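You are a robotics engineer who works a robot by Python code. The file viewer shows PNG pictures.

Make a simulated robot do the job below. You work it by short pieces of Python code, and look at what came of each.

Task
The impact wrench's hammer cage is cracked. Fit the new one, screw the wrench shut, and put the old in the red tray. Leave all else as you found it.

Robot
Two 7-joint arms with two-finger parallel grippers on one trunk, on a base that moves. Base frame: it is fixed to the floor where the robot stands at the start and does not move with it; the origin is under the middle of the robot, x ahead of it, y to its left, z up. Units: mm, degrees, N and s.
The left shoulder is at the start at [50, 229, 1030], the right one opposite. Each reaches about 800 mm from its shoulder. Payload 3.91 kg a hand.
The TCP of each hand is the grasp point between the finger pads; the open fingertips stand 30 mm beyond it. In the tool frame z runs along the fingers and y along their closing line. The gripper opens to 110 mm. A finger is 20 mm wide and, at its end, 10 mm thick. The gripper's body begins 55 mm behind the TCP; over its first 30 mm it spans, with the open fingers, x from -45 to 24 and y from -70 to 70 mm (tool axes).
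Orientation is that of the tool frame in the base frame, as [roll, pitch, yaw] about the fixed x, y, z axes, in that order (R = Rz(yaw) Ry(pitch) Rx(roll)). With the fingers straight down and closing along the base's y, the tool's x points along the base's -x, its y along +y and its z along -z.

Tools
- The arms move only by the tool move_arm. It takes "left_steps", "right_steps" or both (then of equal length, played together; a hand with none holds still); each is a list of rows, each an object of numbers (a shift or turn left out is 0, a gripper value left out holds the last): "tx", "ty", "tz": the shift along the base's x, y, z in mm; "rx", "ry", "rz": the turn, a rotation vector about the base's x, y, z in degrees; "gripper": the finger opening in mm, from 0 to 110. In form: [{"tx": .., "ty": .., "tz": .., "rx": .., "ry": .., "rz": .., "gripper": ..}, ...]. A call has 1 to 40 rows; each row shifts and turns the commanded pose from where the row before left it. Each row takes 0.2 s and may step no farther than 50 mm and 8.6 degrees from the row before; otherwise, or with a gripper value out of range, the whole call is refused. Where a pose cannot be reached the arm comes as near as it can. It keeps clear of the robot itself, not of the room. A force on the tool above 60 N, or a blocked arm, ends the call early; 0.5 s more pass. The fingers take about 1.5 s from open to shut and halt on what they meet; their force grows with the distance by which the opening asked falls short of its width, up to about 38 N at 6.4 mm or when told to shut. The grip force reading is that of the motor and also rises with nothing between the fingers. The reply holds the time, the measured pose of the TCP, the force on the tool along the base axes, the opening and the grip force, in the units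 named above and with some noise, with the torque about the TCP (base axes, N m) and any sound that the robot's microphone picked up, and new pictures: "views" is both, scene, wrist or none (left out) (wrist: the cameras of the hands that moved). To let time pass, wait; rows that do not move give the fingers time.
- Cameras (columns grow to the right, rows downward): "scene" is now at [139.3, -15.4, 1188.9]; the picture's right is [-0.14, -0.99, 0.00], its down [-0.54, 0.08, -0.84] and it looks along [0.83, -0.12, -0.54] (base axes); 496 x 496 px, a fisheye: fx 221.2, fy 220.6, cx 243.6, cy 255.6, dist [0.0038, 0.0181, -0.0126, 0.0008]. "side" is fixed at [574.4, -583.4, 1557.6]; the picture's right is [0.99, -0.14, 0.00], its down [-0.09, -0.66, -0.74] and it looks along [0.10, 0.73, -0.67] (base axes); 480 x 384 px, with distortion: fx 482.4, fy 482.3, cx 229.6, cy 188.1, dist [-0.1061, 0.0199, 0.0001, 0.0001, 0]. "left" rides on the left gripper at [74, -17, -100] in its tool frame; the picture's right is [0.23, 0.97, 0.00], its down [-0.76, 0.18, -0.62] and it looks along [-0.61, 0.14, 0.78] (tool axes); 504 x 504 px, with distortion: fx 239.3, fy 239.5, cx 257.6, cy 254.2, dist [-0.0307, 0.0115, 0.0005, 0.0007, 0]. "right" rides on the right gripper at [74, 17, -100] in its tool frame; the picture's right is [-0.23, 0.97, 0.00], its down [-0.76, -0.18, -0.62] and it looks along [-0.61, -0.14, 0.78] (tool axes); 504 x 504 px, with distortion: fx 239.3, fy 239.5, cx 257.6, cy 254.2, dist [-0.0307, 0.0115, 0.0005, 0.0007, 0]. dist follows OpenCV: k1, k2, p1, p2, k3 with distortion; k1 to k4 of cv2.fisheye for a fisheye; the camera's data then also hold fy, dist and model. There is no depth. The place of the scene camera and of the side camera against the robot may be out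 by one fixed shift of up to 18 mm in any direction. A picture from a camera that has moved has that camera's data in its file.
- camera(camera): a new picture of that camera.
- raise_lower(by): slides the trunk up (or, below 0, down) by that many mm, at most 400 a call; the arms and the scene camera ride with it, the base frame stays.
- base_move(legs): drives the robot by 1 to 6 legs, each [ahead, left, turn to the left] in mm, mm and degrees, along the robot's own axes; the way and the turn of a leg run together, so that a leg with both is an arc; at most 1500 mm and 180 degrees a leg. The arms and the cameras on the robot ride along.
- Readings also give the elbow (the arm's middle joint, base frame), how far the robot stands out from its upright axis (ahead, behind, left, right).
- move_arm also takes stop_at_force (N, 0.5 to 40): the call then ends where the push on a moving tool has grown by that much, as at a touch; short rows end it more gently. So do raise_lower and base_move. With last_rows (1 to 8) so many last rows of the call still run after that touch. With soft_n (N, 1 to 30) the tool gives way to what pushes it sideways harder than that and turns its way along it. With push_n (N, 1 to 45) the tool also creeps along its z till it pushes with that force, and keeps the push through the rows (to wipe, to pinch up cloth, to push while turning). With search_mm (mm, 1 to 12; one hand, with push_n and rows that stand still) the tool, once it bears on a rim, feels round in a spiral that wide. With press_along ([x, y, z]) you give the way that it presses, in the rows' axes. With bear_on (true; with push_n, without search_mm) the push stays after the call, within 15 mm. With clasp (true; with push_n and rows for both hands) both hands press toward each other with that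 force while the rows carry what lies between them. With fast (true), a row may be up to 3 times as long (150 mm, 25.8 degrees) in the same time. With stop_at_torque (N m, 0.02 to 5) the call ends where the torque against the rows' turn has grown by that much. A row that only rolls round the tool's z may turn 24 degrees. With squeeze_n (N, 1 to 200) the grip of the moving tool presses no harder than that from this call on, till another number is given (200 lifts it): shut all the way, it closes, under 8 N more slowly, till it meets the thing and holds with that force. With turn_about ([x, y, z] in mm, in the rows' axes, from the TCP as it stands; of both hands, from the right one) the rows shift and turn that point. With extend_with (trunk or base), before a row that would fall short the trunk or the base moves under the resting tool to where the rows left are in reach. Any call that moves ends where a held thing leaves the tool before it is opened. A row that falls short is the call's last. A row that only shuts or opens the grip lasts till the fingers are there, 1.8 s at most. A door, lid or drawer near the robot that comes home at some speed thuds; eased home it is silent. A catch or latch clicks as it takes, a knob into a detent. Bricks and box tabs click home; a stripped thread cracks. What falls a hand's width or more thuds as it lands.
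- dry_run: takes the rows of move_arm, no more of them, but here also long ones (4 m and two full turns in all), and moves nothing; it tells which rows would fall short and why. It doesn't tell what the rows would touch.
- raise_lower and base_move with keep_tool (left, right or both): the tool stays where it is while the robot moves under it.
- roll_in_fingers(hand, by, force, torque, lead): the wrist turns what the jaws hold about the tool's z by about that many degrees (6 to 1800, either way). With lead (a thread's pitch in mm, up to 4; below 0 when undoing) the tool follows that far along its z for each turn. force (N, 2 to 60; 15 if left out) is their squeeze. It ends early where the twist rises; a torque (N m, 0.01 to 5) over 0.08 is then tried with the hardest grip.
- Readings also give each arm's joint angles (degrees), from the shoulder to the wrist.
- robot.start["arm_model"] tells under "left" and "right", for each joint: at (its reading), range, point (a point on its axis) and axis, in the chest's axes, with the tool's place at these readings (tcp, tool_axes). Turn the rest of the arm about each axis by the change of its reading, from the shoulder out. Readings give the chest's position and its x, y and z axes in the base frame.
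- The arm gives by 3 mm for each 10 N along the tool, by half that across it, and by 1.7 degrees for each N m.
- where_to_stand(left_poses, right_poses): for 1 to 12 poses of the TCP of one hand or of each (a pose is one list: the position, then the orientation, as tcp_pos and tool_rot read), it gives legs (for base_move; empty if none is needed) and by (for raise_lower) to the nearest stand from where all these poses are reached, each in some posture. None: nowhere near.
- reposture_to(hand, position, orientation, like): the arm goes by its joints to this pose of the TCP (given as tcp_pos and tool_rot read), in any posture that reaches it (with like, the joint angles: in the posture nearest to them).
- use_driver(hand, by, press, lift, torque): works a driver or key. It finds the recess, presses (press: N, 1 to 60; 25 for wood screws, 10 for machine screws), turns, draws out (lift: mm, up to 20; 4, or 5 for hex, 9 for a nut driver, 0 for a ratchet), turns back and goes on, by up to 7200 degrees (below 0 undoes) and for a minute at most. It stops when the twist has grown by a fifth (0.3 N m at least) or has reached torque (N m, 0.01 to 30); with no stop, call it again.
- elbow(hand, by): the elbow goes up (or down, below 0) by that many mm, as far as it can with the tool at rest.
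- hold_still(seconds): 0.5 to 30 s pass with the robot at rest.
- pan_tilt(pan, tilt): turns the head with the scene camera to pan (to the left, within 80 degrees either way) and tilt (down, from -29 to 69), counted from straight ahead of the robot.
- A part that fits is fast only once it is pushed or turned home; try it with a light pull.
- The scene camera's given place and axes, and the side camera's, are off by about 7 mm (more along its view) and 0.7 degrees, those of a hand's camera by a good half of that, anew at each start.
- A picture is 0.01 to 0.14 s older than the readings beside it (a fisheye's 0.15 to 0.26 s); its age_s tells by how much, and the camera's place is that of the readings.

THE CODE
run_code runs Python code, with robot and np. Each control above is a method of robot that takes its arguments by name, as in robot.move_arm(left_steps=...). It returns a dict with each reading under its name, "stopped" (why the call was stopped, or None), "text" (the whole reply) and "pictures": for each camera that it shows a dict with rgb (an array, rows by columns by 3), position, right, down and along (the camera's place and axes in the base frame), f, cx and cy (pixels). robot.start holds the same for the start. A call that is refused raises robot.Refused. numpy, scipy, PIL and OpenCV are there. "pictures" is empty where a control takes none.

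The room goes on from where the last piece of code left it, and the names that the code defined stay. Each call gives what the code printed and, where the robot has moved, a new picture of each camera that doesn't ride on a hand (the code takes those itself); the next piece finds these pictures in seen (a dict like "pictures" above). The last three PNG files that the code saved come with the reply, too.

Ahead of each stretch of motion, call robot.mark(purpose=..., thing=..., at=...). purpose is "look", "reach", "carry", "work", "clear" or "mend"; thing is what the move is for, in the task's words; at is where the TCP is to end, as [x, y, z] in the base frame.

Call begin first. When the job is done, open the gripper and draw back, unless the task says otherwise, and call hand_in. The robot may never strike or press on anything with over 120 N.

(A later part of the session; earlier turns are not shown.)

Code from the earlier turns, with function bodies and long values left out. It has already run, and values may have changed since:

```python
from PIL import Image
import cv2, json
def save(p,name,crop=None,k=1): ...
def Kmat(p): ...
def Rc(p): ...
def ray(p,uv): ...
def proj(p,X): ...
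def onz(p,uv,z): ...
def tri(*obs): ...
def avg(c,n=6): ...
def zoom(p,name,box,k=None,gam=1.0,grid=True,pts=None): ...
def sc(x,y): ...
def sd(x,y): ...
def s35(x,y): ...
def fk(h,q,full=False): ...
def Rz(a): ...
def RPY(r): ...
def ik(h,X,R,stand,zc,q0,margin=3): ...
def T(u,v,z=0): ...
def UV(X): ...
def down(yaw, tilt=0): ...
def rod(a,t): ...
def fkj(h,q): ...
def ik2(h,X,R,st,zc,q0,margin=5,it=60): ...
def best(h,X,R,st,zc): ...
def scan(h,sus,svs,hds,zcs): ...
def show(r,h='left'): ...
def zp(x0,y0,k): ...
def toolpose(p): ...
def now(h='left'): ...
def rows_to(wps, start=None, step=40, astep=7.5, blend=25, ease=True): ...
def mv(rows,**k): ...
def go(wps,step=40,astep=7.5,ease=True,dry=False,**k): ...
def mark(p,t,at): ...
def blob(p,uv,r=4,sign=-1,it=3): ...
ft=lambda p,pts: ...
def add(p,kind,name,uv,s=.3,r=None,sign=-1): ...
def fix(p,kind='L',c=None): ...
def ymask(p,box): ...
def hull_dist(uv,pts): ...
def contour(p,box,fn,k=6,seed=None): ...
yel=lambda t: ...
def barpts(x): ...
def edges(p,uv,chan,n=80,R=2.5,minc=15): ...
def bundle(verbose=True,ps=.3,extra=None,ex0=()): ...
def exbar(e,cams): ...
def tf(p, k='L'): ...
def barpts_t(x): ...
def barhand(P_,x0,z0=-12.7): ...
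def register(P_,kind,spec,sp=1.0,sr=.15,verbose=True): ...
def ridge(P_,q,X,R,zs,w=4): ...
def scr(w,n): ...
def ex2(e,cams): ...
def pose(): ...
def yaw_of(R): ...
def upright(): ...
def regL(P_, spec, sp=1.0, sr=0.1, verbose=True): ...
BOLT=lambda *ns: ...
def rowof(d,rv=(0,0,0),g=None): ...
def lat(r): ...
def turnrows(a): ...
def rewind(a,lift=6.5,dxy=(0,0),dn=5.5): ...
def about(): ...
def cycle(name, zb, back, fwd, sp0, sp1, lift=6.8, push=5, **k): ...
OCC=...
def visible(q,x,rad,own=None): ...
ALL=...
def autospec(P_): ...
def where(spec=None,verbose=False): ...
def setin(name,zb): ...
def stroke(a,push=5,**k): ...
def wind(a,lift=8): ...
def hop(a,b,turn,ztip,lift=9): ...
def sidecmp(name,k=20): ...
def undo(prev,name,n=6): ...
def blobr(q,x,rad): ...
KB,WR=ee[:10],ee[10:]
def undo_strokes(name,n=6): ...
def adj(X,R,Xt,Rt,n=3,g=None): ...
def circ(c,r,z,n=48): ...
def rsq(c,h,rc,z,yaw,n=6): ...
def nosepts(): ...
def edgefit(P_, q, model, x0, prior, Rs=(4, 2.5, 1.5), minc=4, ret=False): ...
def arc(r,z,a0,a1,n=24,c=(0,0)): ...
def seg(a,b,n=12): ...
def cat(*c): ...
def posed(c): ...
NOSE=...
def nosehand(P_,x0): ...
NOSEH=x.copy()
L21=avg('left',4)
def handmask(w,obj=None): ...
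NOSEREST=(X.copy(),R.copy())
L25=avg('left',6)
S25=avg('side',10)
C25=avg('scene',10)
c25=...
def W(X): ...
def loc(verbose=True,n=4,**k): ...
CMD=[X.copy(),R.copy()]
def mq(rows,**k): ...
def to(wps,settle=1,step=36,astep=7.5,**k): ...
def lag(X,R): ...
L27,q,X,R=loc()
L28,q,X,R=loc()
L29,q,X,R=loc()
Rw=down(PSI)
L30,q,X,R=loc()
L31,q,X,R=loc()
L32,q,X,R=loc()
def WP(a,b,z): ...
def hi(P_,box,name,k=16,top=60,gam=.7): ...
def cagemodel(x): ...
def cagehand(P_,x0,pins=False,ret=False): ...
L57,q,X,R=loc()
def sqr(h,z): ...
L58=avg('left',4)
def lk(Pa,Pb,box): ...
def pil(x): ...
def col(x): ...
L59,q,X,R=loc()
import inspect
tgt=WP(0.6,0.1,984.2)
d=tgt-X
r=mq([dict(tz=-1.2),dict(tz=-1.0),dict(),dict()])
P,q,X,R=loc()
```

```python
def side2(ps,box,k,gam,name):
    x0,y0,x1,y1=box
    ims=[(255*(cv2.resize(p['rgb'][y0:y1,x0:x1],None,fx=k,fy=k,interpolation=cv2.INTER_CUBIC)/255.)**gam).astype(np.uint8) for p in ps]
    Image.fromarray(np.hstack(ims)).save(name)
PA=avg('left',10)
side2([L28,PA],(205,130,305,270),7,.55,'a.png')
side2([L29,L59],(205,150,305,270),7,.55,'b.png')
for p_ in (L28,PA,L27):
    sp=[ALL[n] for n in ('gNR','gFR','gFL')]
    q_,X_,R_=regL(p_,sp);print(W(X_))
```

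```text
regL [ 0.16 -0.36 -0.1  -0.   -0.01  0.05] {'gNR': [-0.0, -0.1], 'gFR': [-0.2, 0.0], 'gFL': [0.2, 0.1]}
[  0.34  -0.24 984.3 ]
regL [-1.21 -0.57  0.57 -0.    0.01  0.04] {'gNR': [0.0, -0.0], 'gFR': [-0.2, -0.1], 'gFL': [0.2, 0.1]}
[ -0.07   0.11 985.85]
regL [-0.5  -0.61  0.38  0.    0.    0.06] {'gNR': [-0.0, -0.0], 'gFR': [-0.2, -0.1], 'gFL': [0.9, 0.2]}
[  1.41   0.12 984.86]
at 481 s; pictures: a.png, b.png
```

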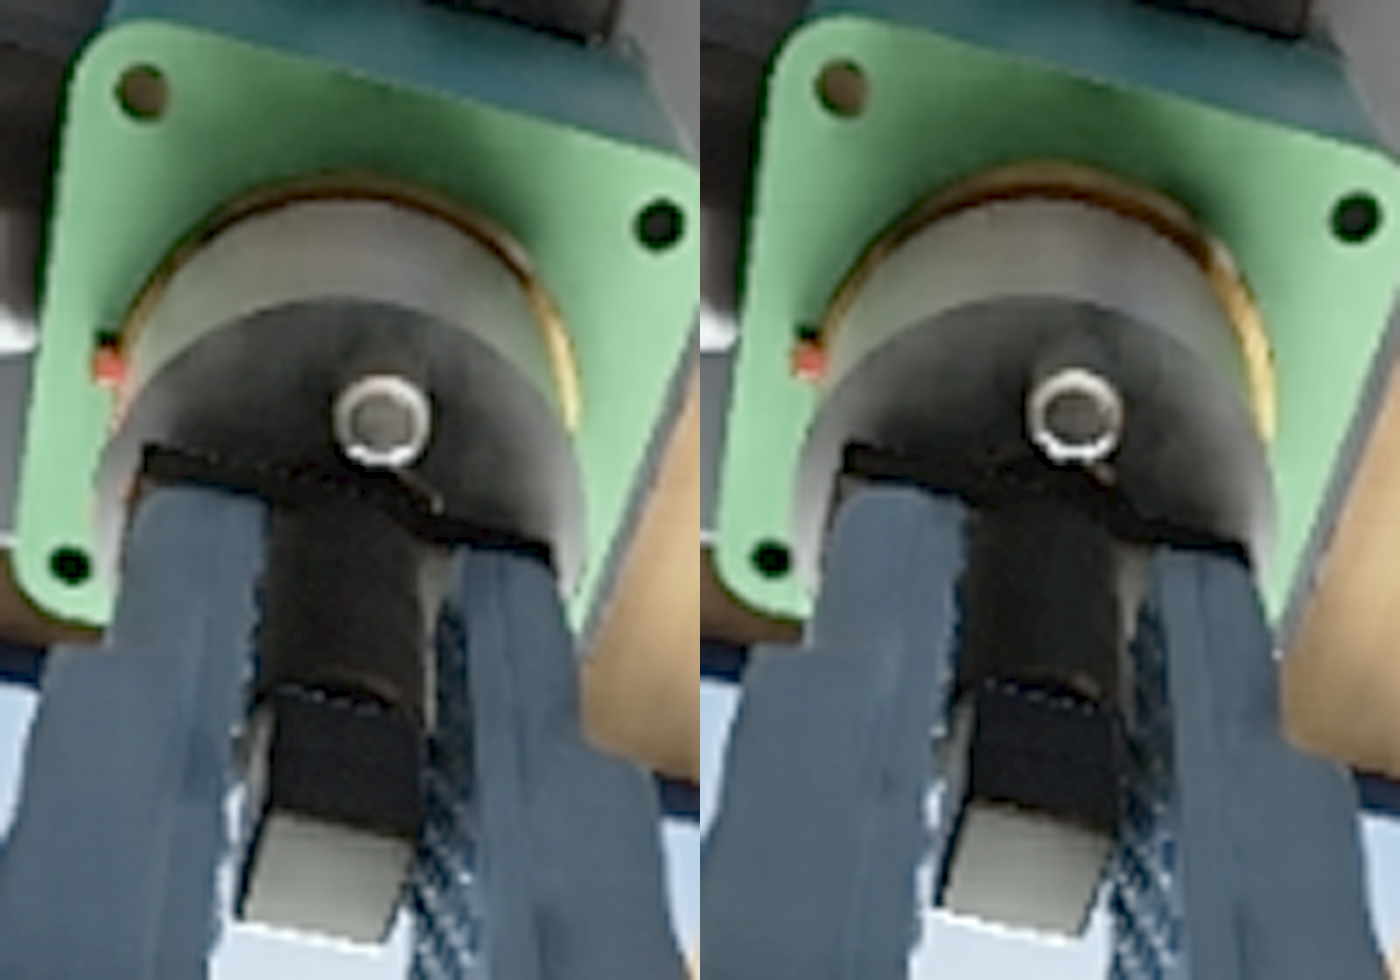

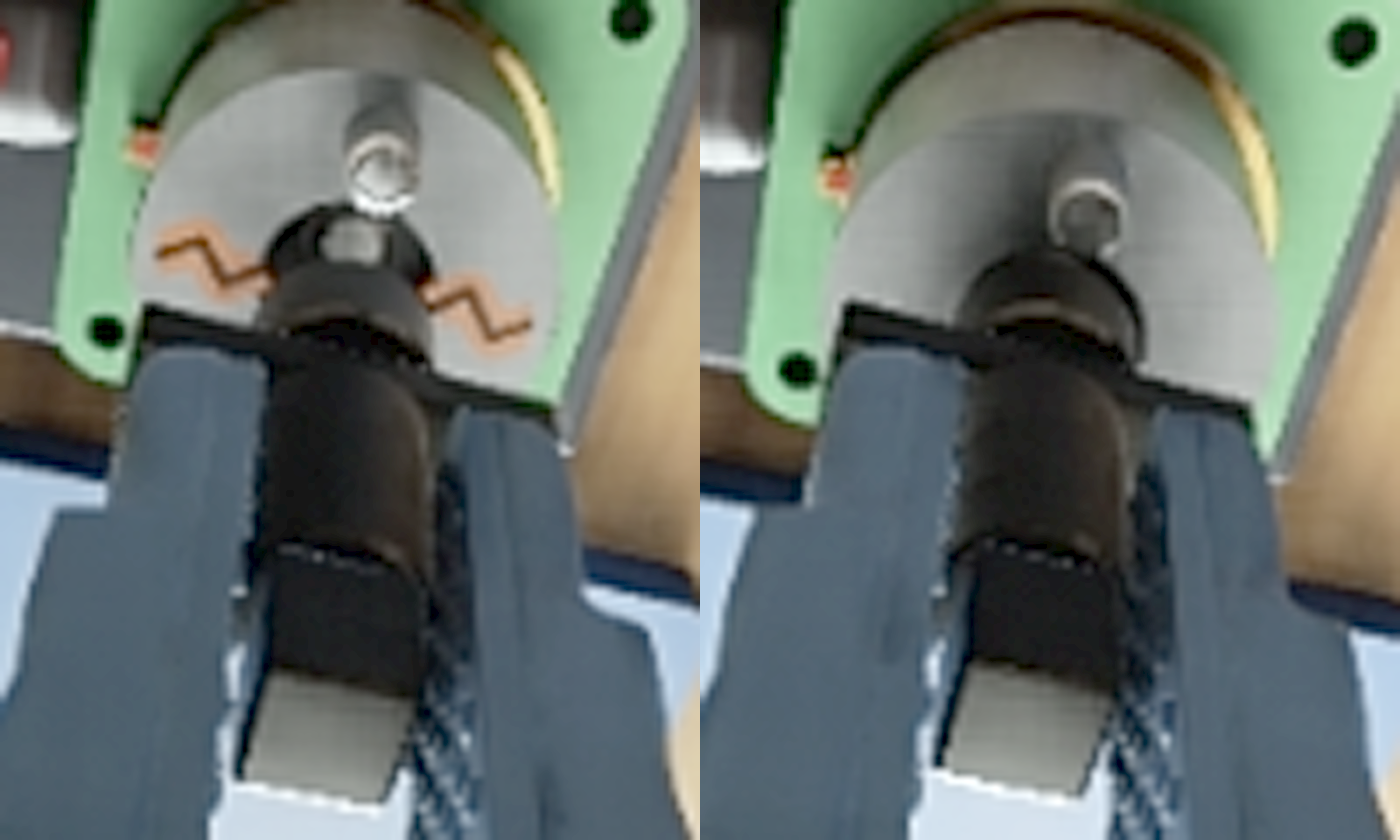

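```python
mark('clear','anvil',WP(0,0,1032))
r=mq([dict(tz=1.5),dict(gripper=28)]);show(r)
r=to([(WP(0.1,0.1,1000),Rw,36),(WP(0.1,0.1,1030),Rw,52)],settle=0);show(r)
P=avg('left',6);L60=P
zoom(P,'a.png',(190,90,330,260),k=6,gam=.6)
print(UV(NOSEREST[0]),yaw_of(NOSEREST[1]))
```

```text
stop: None | t 481.5 | pos [736.6, 41.0, 984.2] uv [ 730.  -106.7  984.2] rot [180.0, -0.1, -77.4] F [1.2, 0.3, 0.4] Tq [-0.01, 0.01, -0.01] w 28.2 gf 0.1 q [74.3, 78.1, -67.4, 123.7, -88.7, 97.7, -26.9]
  > left joints allow a turn about the tool's z of: [140.0, -190.0]
stop: None | t 482.6 | pos [738.1, 40.7, 1030.0] uv [ 731.4 -107.3 1030. ] rot [180.0, -0.1, -77.4] F [-0.1, -0.1, 0.1] Tq [0.04, 0.01, -0.03] w 52.0 gf 0.1 q [79.1, 76.3, -63.2, 122.1, -83.4, 105.0, -25.9]
  > left joints allow a turn about the tool's z of: [140.0, -190.0]
[ 816.58 -259.34  891.31] 102.45029417766112
at 483 s; pictures: scene, side, a.png
```

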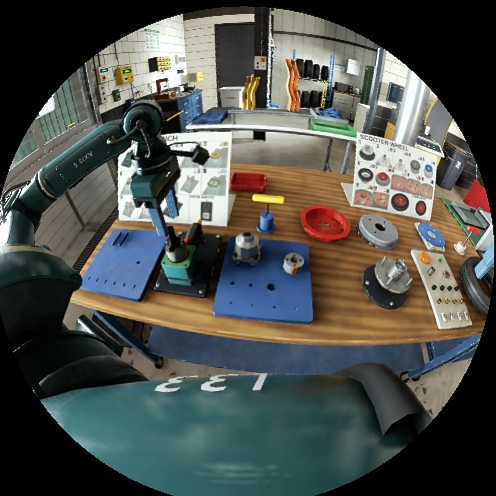

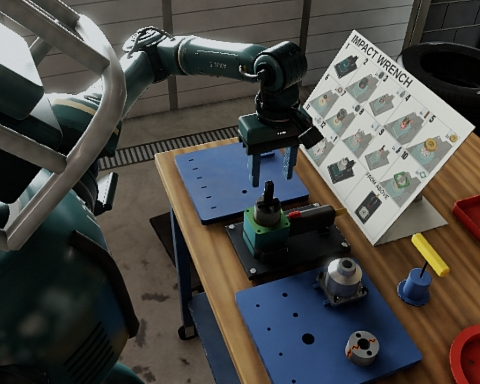

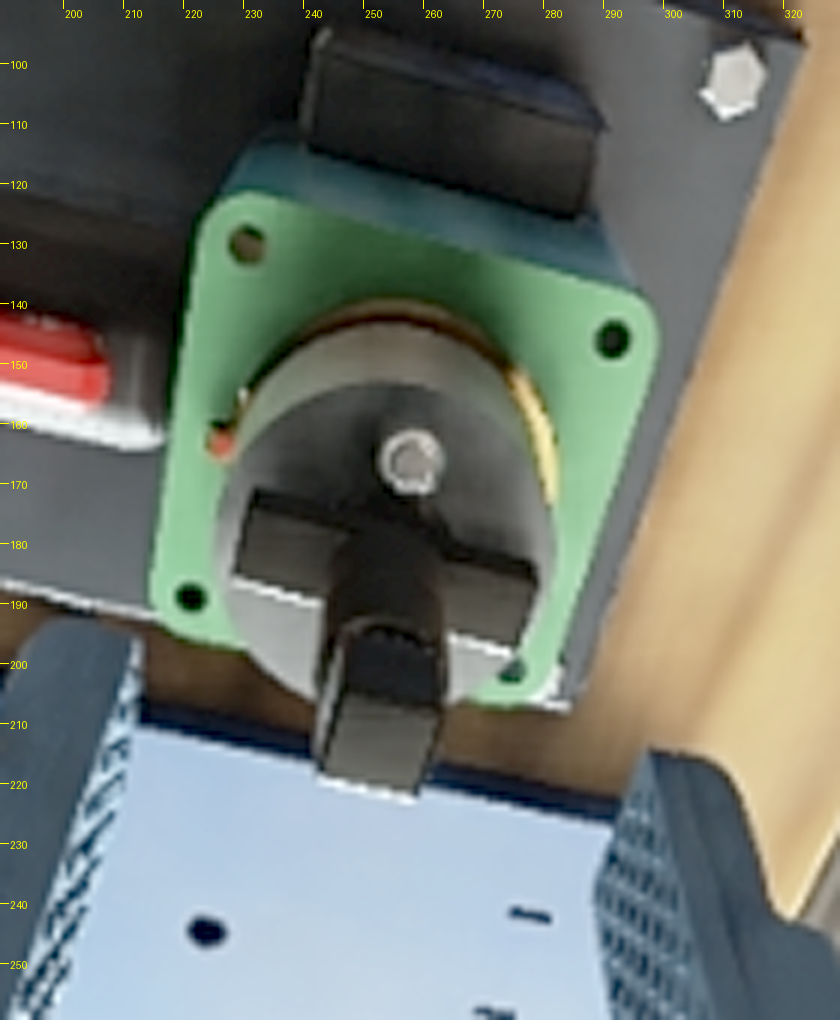

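```python
L60=avg('left',10)
side2([L25,L60],(205,115,305,230),7,.6,'a.png')
for p_ in (L25,L60):
    sp=[ALL[n] for n in ('gNR','gFR','gFL','bNR')]
    q_,X_,R_=regL(p_,sp);print(W(X_))
    # anvil top square fit
    sq=lambda x:None
    pts=np.array([WP(a,b,991) for a in(-6.35,6.35) for b in(-6.35,6.35)]+[WP(a,b,946) for a in(-21.5,21.5) for b in(-5.5,5.5)]+list(circ(WP(0,0,937.5),24.5))[::3]+list(circ(WP(0,0,909),26))[::3])
    zoom(p_,'b.png' if p_ is L25 else 'c.png',(205,115,305,230),k=8,gam=.6,pts=proj(q_,pts))
```

```text
regL [-0.04  0.14 -0.05  0.   -0.    0.03] {'gNR': [-0.0, -0.1], 'gFR': [-0.1, 0.1], 'gFL': [0.1, 0.0], 'bNR': [0.2, 0.2]}
[  -0.56   -3.95 1031.24]
Traceback (most recent call last):
  File "code115", line 8, in <module>
    pts=np.array([WP(a,b,991) for a in(-6.35,6.35) for b in(-6.35,6.35)]+[WP(a,b,946) for a in(-21.5,21.5) for b in(-5.5,5.5)]+list(circ(WP(0,0,937.5),24.5))[::3]+list(circ(WP(0,0,909),26))[::3])
                                                                                                                                    ~~~~^^^^^^^^^^^^^^^^^^^^
TypeError: circ() missing 1 required positional argument: 'z'
at 483 s; pictures: a.png
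```

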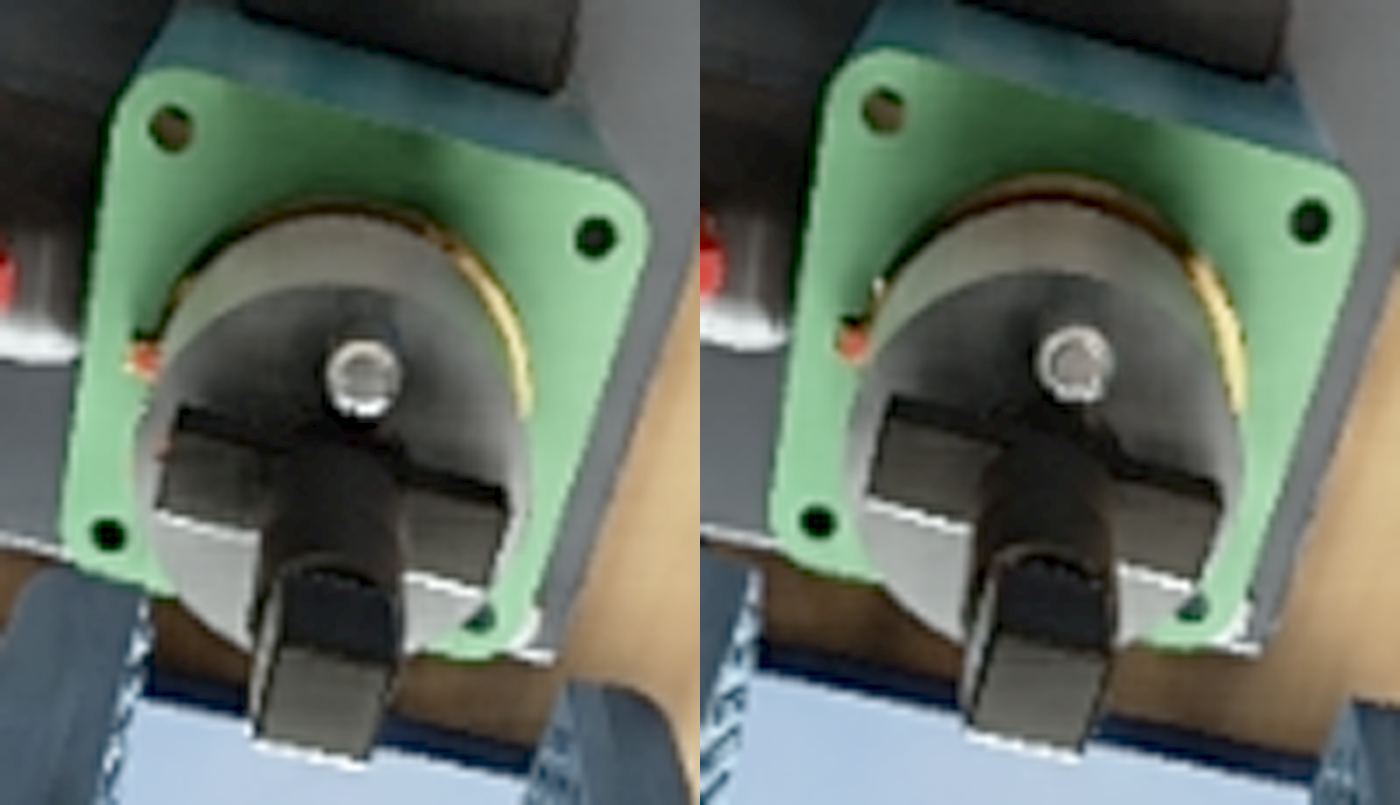

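```python
def sqm(h):
    c=[(-h,-h),(h,-h),(h,h),(-h,h)];Ps=[];Ts=[]
    for i in range(4):
        a=np.array(c[i]+(0,),float);b=np.array(c[(i+1)%4]+(0,),float)
        for s in np.linspace(.15,.85,8): Ps.append(a+(b-a)*s);Ts.append((b-a)/np.linalg.norm(b-a))
    return np.array(Ps),np.array(Ts)
def ring(r,a0,a1,n=40):
    a=np.radians(np.linspace(a0,a1,n));return np.c_[r*np.cos(a),r*np.sin(a),0*a],np.c_[-np.sin(a),np.cos(a),0*a]
for p_,nm in ((L25,'b.png'),(L60,'c.png')):
    sp=[ALL[n] for n in ('gNR','gFR','gFL','bNR')]
    q_,X_,R_=regL(p_,sp,verbose=False);print(W(X_))
    x,info,E=edgefit(p_,q_,posed(sqm(6.35)),np.r_[WP(0,0,991),0,0,12.56],[3,3,.01,.01,.01,5],ret=True);print(' anvil top',W(x[:3]),x[5],info)
    x2,info,E2=edgefit(p_,q_,posed(ring(24.5,-220,40)),np.r_[WP(0,0,937.5),0,0,12.56],[3,3,.01,.01,.01,.01],Rs=(2,1.5),ret=True);print(' cage',W(x2[:3]),info)
    x3,info,E3=edgefit(p_,q_,posed(ring(26,-170,-30)),np.r_[WP(0,0,908),0,0,12.56],[3,3,.01,.01,.01,.01],Rs=(2,1.5),ret=True);print(' washer',W(x3[:3]),info)
    zoom(p_,nm,(205,115,305,230),k=8,gam=.6,pts=np.r_[E,E2,E3])
```

```text
[  -0.56   -3.95 1031.24]
 anvil top [  0.81  -0.93 991.  ] 12.993956600543015 (24, 0.25)
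 cage [  0.2    0.34 937.5 ] (30, 0.2)
 washer [ -0.94   1.69 908.  ] (37, 0.24)
[   0.27   -1.01 1030.68]
 anvil top [  0.71   0.16 991.  ] 12.022547292285351 (25, 0.2)
 cage [  0.3    1.03 937.5 ] (33, 0.14)
 washer [ -0.7    0.95 908.  ] (26, 0.21)
at 483 s; pictures: b.png, c.png
```

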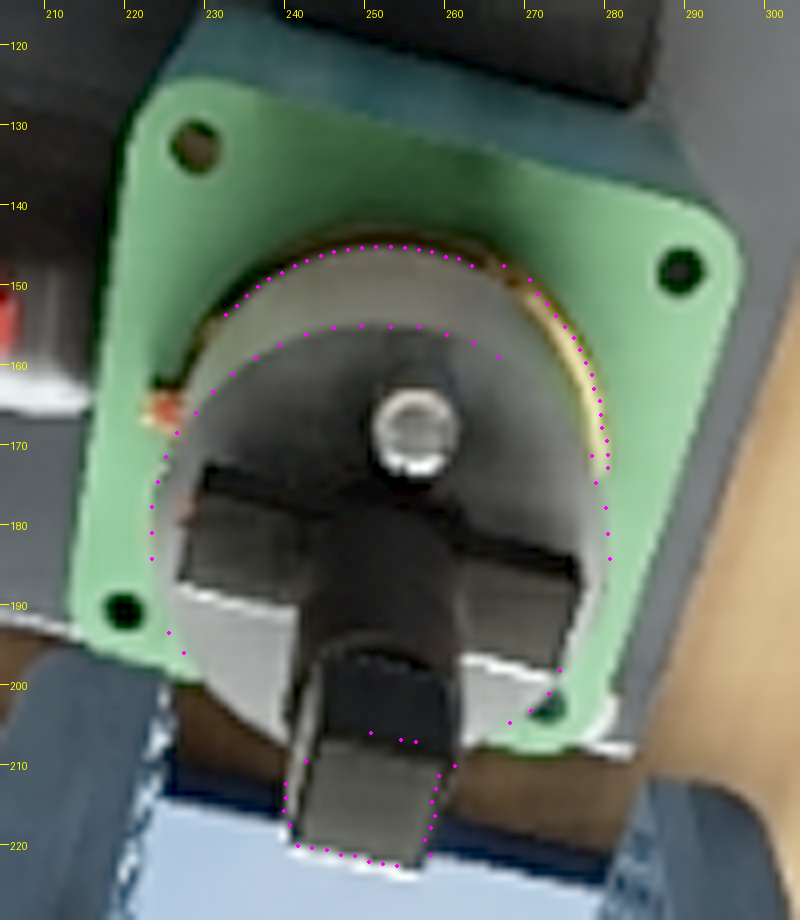

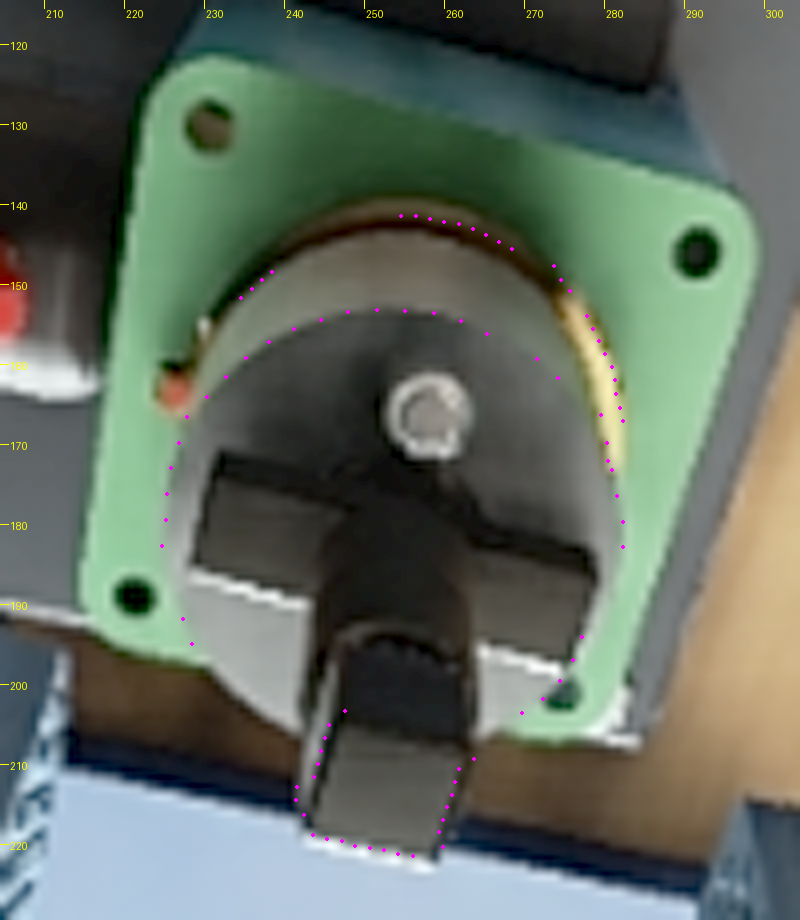

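```python
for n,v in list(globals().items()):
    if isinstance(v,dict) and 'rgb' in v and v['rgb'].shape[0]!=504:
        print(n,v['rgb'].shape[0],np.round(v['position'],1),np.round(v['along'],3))
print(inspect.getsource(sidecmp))
for p_,nm in ((L28,'L28'),(L29,'L29'),(L30,'L30'),(L31,'L31'),(L32,'L32'),(L57,'L57'),(L58,'L58'),(L59,'L59'),(PA,'PA')):
    x,info,E=edgefit(p_,tf(p_),posed(sqm(6.35)),np.r_[0,0,-6.6,0,0,0],[3,3,.01,.01,.01,5],ret=True);print(nm,x.round(2),info)
```

```text
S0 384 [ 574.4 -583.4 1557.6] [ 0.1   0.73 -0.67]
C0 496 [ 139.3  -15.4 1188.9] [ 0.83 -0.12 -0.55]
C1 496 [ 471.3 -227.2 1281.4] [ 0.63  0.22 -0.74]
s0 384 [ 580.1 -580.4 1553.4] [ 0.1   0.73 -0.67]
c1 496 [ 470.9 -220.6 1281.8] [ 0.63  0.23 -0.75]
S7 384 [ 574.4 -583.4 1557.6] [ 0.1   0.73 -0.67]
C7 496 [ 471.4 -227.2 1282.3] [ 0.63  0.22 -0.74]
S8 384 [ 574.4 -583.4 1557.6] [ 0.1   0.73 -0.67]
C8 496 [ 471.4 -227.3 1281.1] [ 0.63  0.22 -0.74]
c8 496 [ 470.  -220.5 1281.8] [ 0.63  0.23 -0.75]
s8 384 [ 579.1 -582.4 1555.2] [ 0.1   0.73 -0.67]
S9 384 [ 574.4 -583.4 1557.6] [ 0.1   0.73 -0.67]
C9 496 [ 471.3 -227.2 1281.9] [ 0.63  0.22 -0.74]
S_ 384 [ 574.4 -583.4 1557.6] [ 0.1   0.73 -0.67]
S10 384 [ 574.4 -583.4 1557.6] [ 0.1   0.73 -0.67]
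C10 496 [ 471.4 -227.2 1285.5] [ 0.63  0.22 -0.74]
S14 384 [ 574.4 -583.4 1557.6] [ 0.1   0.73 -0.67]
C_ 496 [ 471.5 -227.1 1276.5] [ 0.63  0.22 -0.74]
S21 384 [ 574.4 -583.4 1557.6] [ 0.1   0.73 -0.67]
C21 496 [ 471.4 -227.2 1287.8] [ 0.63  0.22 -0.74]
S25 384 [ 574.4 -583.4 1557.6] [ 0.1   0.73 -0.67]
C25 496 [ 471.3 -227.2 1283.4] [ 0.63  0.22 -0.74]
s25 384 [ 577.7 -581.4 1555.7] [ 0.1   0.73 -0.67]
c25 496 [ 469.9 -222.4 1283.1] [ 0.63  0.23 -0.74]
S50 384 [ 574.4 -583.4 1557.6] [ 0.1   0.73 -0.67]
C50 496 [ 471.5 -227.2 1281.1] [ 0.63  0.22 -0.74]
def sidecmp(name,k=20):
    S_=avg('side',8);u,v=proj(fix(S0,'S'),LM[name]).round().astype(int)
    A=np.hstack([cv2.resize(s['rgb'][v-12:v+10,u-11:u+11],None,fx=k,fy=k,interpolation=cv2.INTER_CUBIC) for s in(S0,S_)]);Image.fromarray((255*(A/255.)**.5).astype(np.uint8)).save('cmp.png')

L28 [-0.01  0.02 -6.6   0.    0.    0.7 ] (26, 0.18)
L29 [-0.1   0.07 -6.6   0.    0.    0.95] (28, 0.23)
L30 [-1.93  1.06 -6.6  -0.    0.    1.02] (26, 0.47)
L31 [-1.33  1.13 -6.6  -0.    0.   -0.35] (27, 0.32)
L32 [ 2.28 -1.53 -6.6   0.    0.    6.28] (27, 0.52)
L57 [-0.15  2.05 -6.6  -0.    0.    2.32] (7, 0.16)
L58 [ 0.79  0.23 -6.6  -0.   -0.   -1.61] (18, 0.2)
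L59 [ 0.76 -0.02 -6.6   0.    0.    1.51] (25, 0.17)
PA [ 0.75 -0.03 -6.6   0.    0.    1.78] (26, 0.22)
at 483 s; pictures: none, as the robot has not moved
```

```python
S60=avg('side',16);C60=avg('scene',16)
print(C60['position'],C25['position'])
u,v=proj(fix(S25,'S'),WP(0,0,950)).round().astype(int);print(u,v)
side2([S25,S60],(u-28,v-32,u+28,v+42),12,.55,'a.png')
u,v=proj(c25,WP(0,0,950)).round().astype(int);print(u,v)
side2([C25,C60],(u-28,v-36,u+28,v+38),12,.55,'b.png')
```

```text
[ 471.3 -227.2 1279.7] [ 471.3 -227.2 1283.4]
268 200
174 242
at 483 s; pictures: a.png, b.png
```

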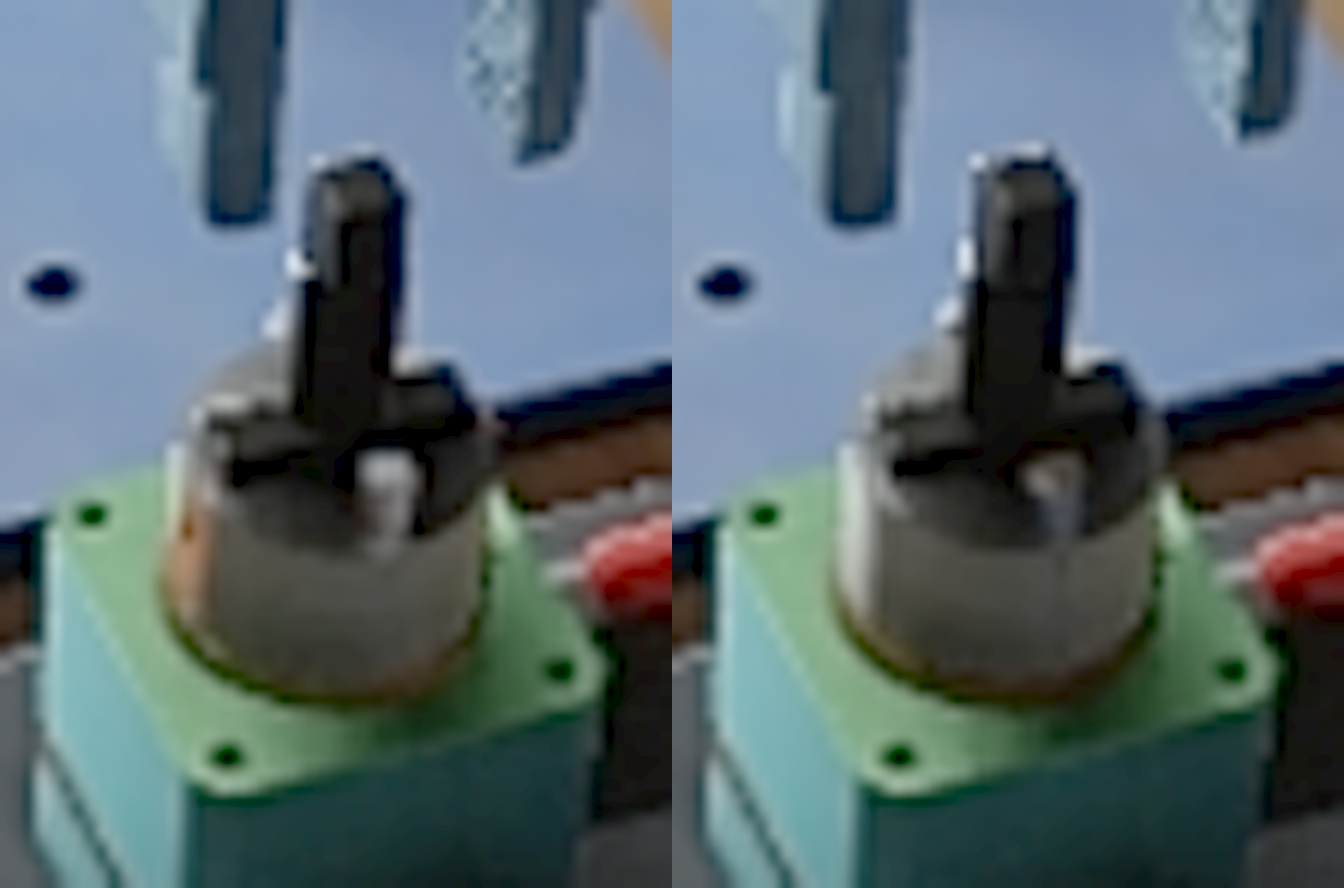

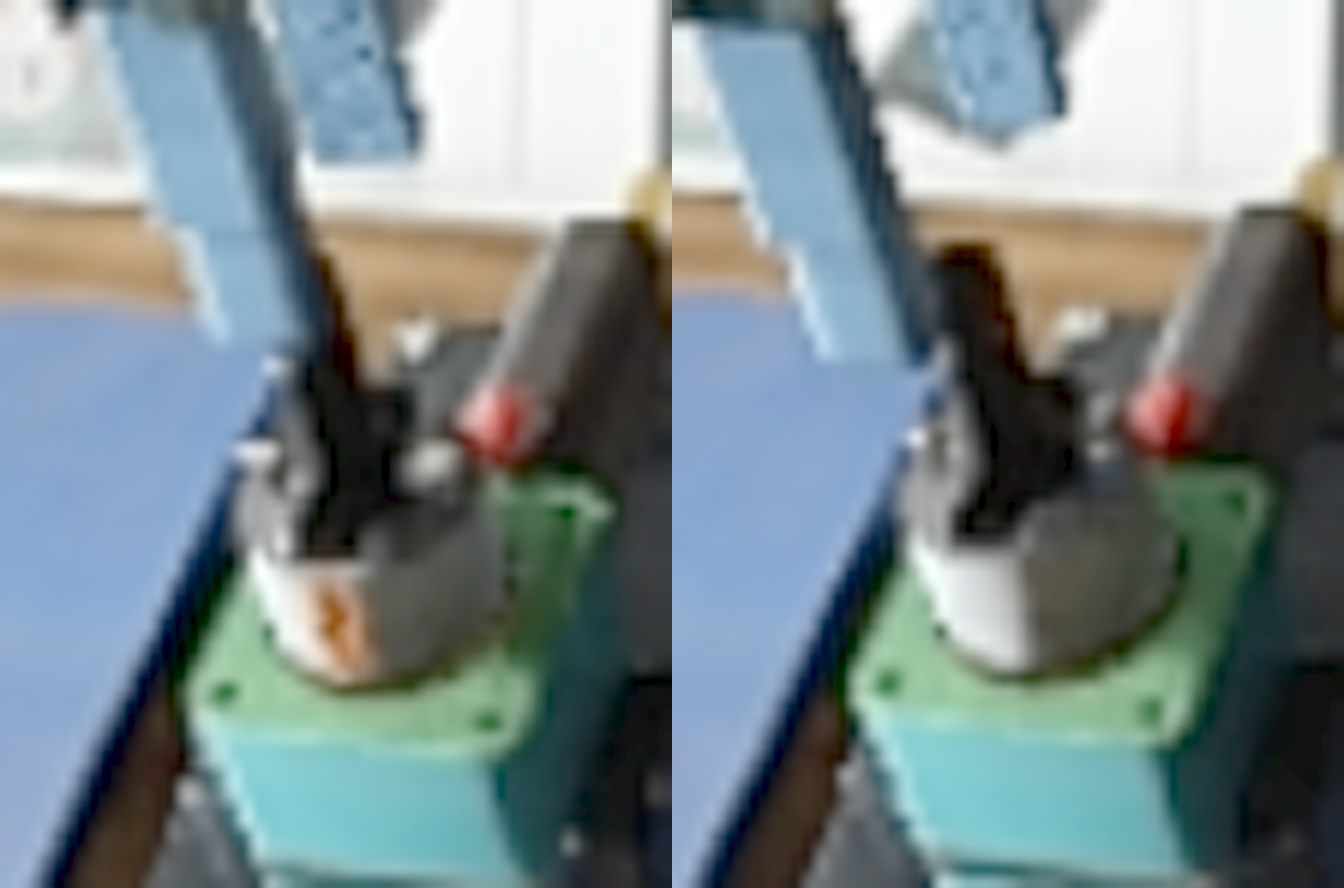

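```python
OCC['anvil']=('cyl',WR[:2].copy(),9,937,991);OCC.pop('lugs',None)
NR=NOSEREST[0].copy()
mark('reach','nose housing',NR)
r=to([(T(790,-215,1025),Rw,78),(np.r_[NR[:2],985],Rw,78),(np.r_[NR[:2],915],Rw,78)],settle=1);show(r)
handmask(78)
P,q,X,R=loc();L61=P
print(UV(X));lag(X,R)
x,info,E=nosehand(P,NOSEH+np.r_[0,0,23.5,0,0,0]);print(x,info)
zoom(P,'a.png',(170,100,350,280),k=5,gam=.7,pts=E)
```

```text
stop: None | t 484.8 | pos [851.8, -91.0, 912.9] uv [ 816.6 -259.   912.9] rot [180.0, -0.1, -77.4] F [-0.1, -0.1, 0.4] Tq [0.03, 0.04, 0.03] w 78.5 gf 0.0 q [74.8, 44.6, -77.4, 97.0, -100.5, 93.0, -21.0]
  > left joints allow a turn about the tool's z of: [150.0, -190.0]
regL [-1.15 -0.61 -0.75 -0.   -0.04  0.02] {'h1': [-0.1, -0.2], 'h2': [-0.2, -0.3], 'p1': [-0.0, -0.0], 'p2': [1.8, 1.4]}
[ 816.03 -258.95  914.56]
   true-cmd [-0.55  0.39 -0.44] [ 0.05 -0.14 -0.04]
[ 0.98 -1.25 61.72 -0.18 -0.5   0.38] (105, 0.36)
at 485 s; pictures: scene, side, a.png
```

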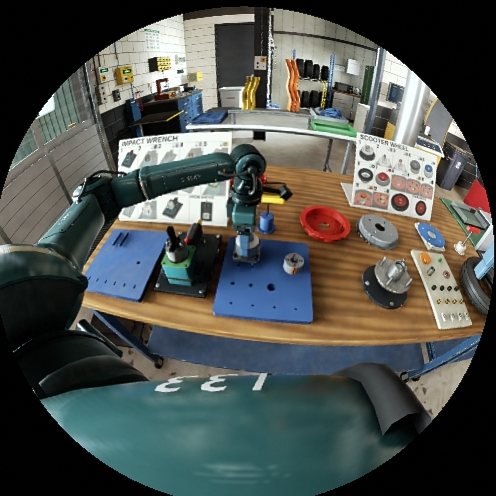

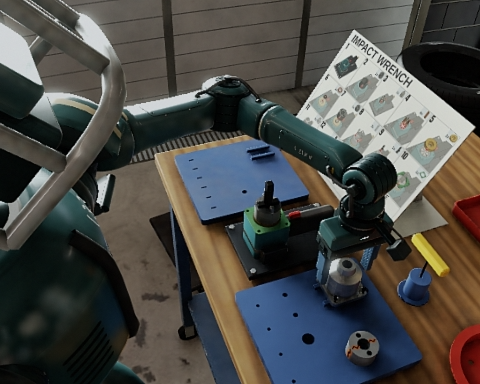

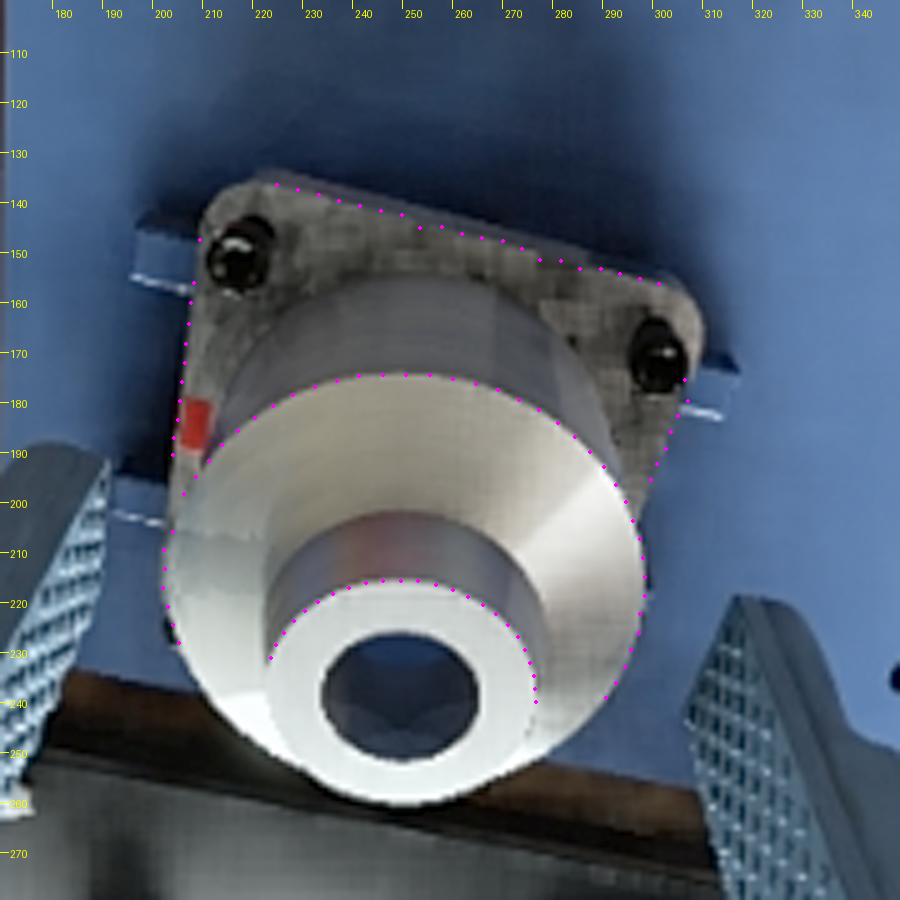

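```python
Nc=X+R@x[:3];print(UV(Nc))
tgt=np.r_[Nc[:2],891.7]
mark('reach','nose housing',tgt)
d=tgt-X;d[:2]*=.8
r=to([(CMD[0]+d,Rw,66)],settle=0)
r=mq([dict(gripper=0),dict()],squeeze_n=28);show(r)
handmask(58,np.vstack([circ((0,0),30,3),circ((0,0),16,-19),circ((0,0),48,40)]))
P,q,X,R=loc();L62=P
print(UV(X));lag(X,R)
x,info,E=nosehand(P,NOSEH);print(x,info)
zoom(P,'a.png',(170,110,350,290),k=5,gam=.7,pts=E)
```

```text
[ 817.45 -259.89  852.84]
stop: None | t 486.8 | pos [851.5, -92.0, 889.5] uv [ 816.1 -259.9  889.5] rot [-179.9, 0.0, -77.4] F [0.9, 0.0, -0.2] Tq [-0.01, 0.03, 0.0] w 57.4 gf 22.8 q [72.6, 44.3, -78.5, 96.0, -102.4, 90.4, -21.5]
  > left joints allow a turn about the tool's z of: [150.0, -200.0]
regL [-1.73  0.89 -0.6   0.02 -0.04 -0.01] {'h1': [-0.0, -0.1], 'h2': [-0.3, -0.2], 'p1': [-0.0, 0.0], 'p2': [1.7, 1.5]}
[ 816.53 -258.47  890.73]
   true-cmd [-1.18  1.62 -1.41] [-0.04 -0.22 -0.01]
[ 1.29  0.15 38.46 -0.27 -0.46 -0.03] (100, 0.31)
at 487 s; pictures: scene, side, a.png
```

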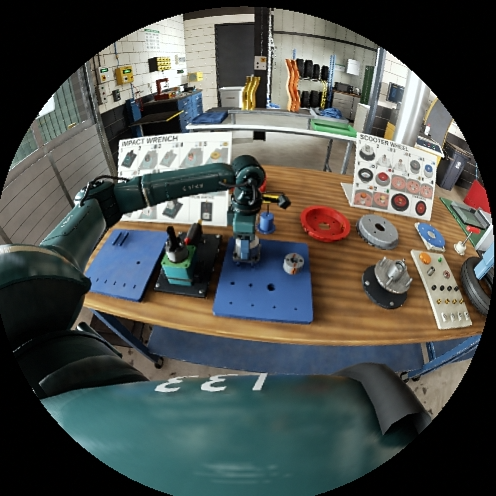

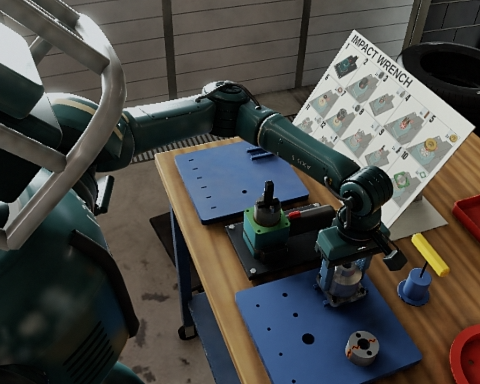

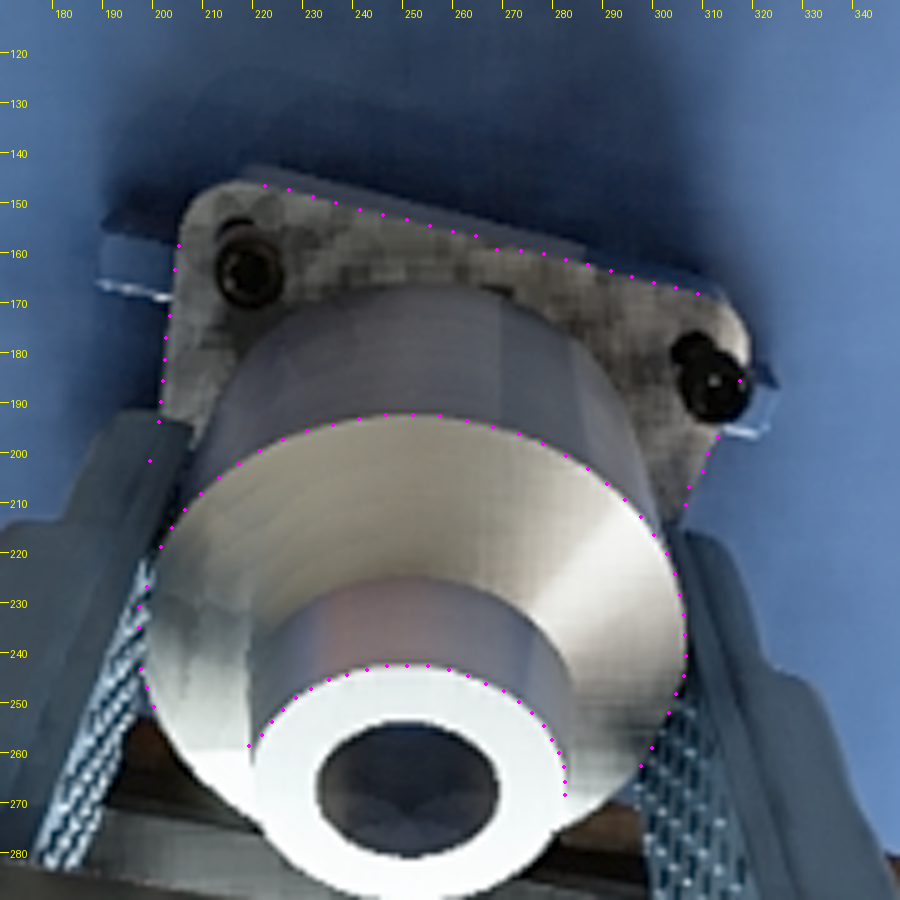

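```python
NOSEH=x.copy();OCC.pop('nose',None);OCC.pop('neck',None)
off=Rw@np.r_[NOSEH[:2],0]
A=WP(0.3,0.3,0)-off
mark('carry','nose housing',np.r_[A[:2],952.3])
r=to([(np.r_[CMD[0][:2],960],Rw,None),(T(800,-230,1055),Rw,None),(np.r_[A[:2],1066]+T(15,-28,0),Rw,None),(np.r_[A[:2],1066],Rw,None),(np.r_[A[:2],1056],Rw,None)],settle=1,step=30);show(r)
P,q,X,R=loc();L63=P
print(W(X));lag(X,R)
x,info,E=nosehand(P,NOSEH);print(x,info)
zoom(P,'a.png',(150,70,370,290),k=4,gam=.7,pts=E)
S=avg('side',8);u,v=proj(fix(S,'S'),WP(0,0,990)).round().astype(int)
zoom(S,'b.png',(u-45,v-50,u+45,v+60),k=9,gam=.55)
```

```text
stop: None | t 489.6 | pos [737.4, 40.4, 1056.9] uv [ 730.7 -107.4 1056.9] rot [-179.9, 0.0, -77.5] F [0.4, 0.3, -1.8] Tq [-0.02, 0.01, 0.05] w 57.4 gf 22.9 q [94.6, 76.2, -74.5, 120.4, -78.7, 106.4, -26.0]
  > left joints allow a turn about the tool's z of: [140.0, -190.0]
regL [-0.17  0.37 -0.72  0.06  0.   -0.03] {'h1': [-0.1, 0.1], 'gNR': [0.1, 0.0], 'gFR': [-0.0, -0.1]}
[   0.4     0.97 1057.73]
   true-cmd [-0.04 -0.62  1.73] [ 0.02 -0.2  -0.07]
[ 0.47  0.33 38.47 -0.43 -1.17 -0.79] (94, 0.41)
at 490 s; pictures: scene, side, a.png, b.png
```

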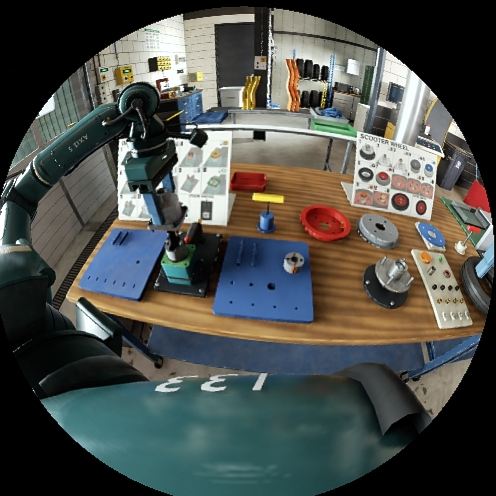

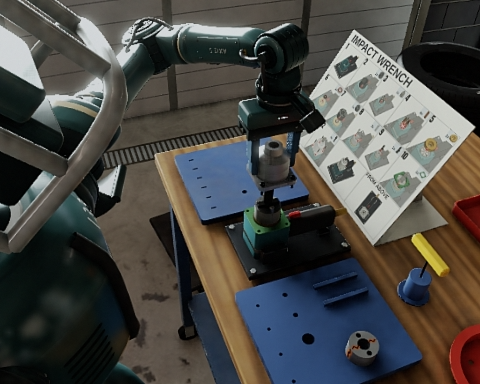

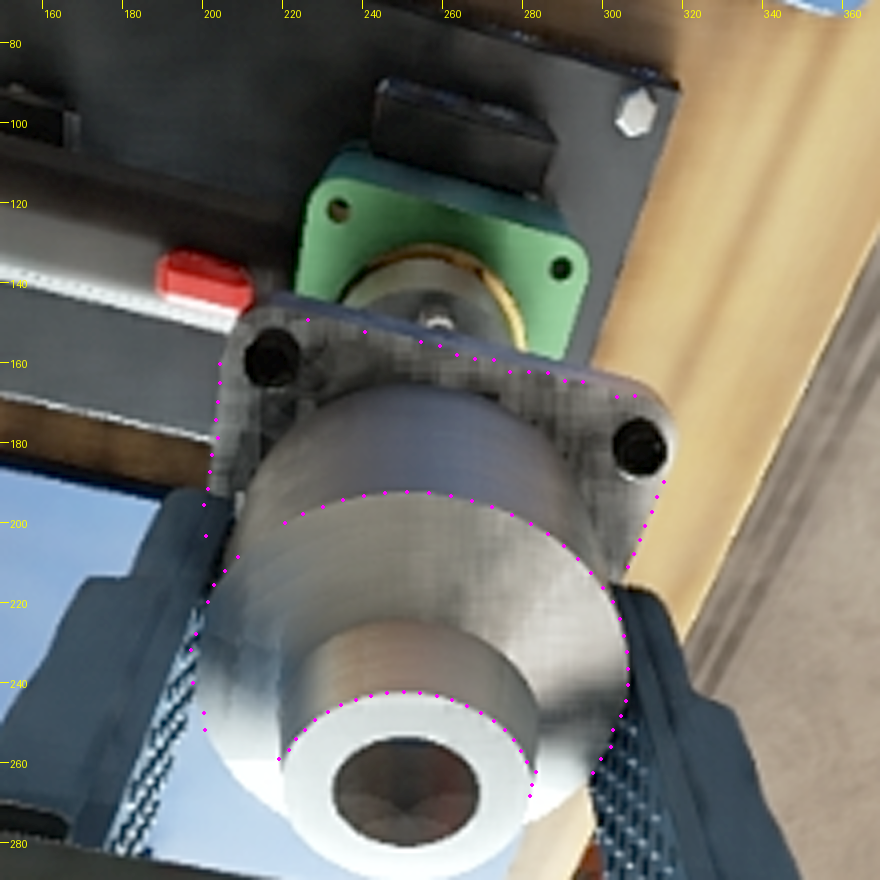

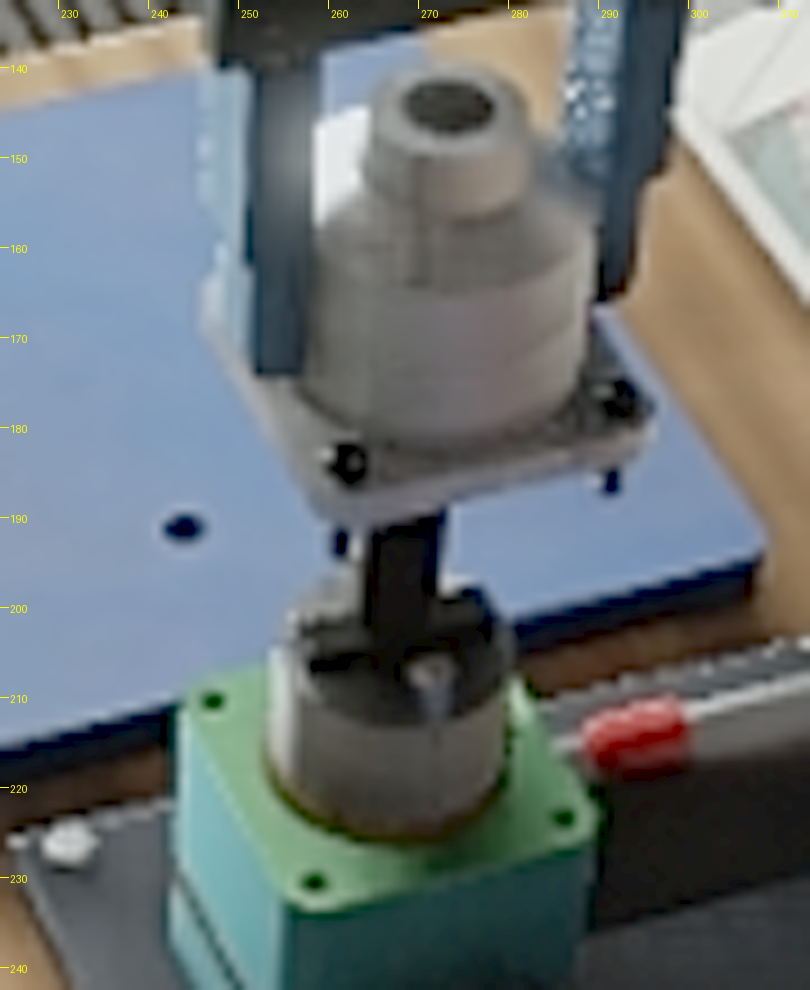

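```python
L63=avg('left',10)
side2([L21,L63],(190,130,330,295),5,.7,'a.png')
for nm in ('L18','L19','L20','L21','L62','L63'):
    p_=globals()[nm];q_=tf(p_)
    x,info,E=nosehand(p_,NOSEH)
    hs=[]
    for a,b in((28,-28),(28,28)):
        u=proj(q_,np.array([a+.8,b,34.]));uu=blob(p_,u,8,-1,it=6);hs.append(onz(q_,uu,35.0)[:2].round(2))
    x2,i2=edgefit(p_,q_,posed(cat(arc(29,-36.7,-100,100,40),arc(15.3,-58.7,-90,90,30))),NOSEH*[1,1,1,0,0,0],[5,5,3,.01,.01,.01])
    print(nm,x.round(2),info,hs,x2[:3].round(2),i2)
print(NOSE[0][:,2].min(),NOSE[0][:,2].max())
```

```text
L18 [-0.1   1.69 40.35  0.16 -0.17  0.32] (96, 0.37) [array([ 27.94, -26.01]), array([28.24, 29.23])] [ 0.72  1.71 39.36] (61, 0.32)
L19 [ 0.68  0.09 39.79 -0.18  0.01  0.13] (88, 0.2) [array([ 28.63, -28.36]), array([28.79, 27.21])] [ 1.61 -0.25 38.22] (55, 0.19)
L20 [ 0.57  0.09 40.13 -0.08  0.01  0.15] (91, 0.23) [array([ 29.09, -27.9 ]), array([29.15, 26.31])] [ 1.55 -0.21 38.37] (55, 0.15)
L21 [ 0.05 -0.08 41.3   0.12 -0.47  0.41] (97, 0.29) [array([ 29.12, -27.6 ]), array([29.15, 26.03])] [ 0.56  0.08 41.13] (63, 0.44)
L62 [ 1.3   0.16 38.43 -0.29 -0.47 -0.04] (99, 0.29) [array([ 27.26, -25.67]), array([28.12, 29.77])] [ 1.37 -0.08 39.07] (64, 0.35)
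L63 [ 0.47  0.31 38.34 -0.41 -1.24 -0.73] (96, 0.43) [array([ 29.94, -27.03]), array([29.97, 27.81])] [ 1.8  -0.13 38.27] (62, 0.44)
-58.7 0.0
at 490 s; pictures: a.png
```

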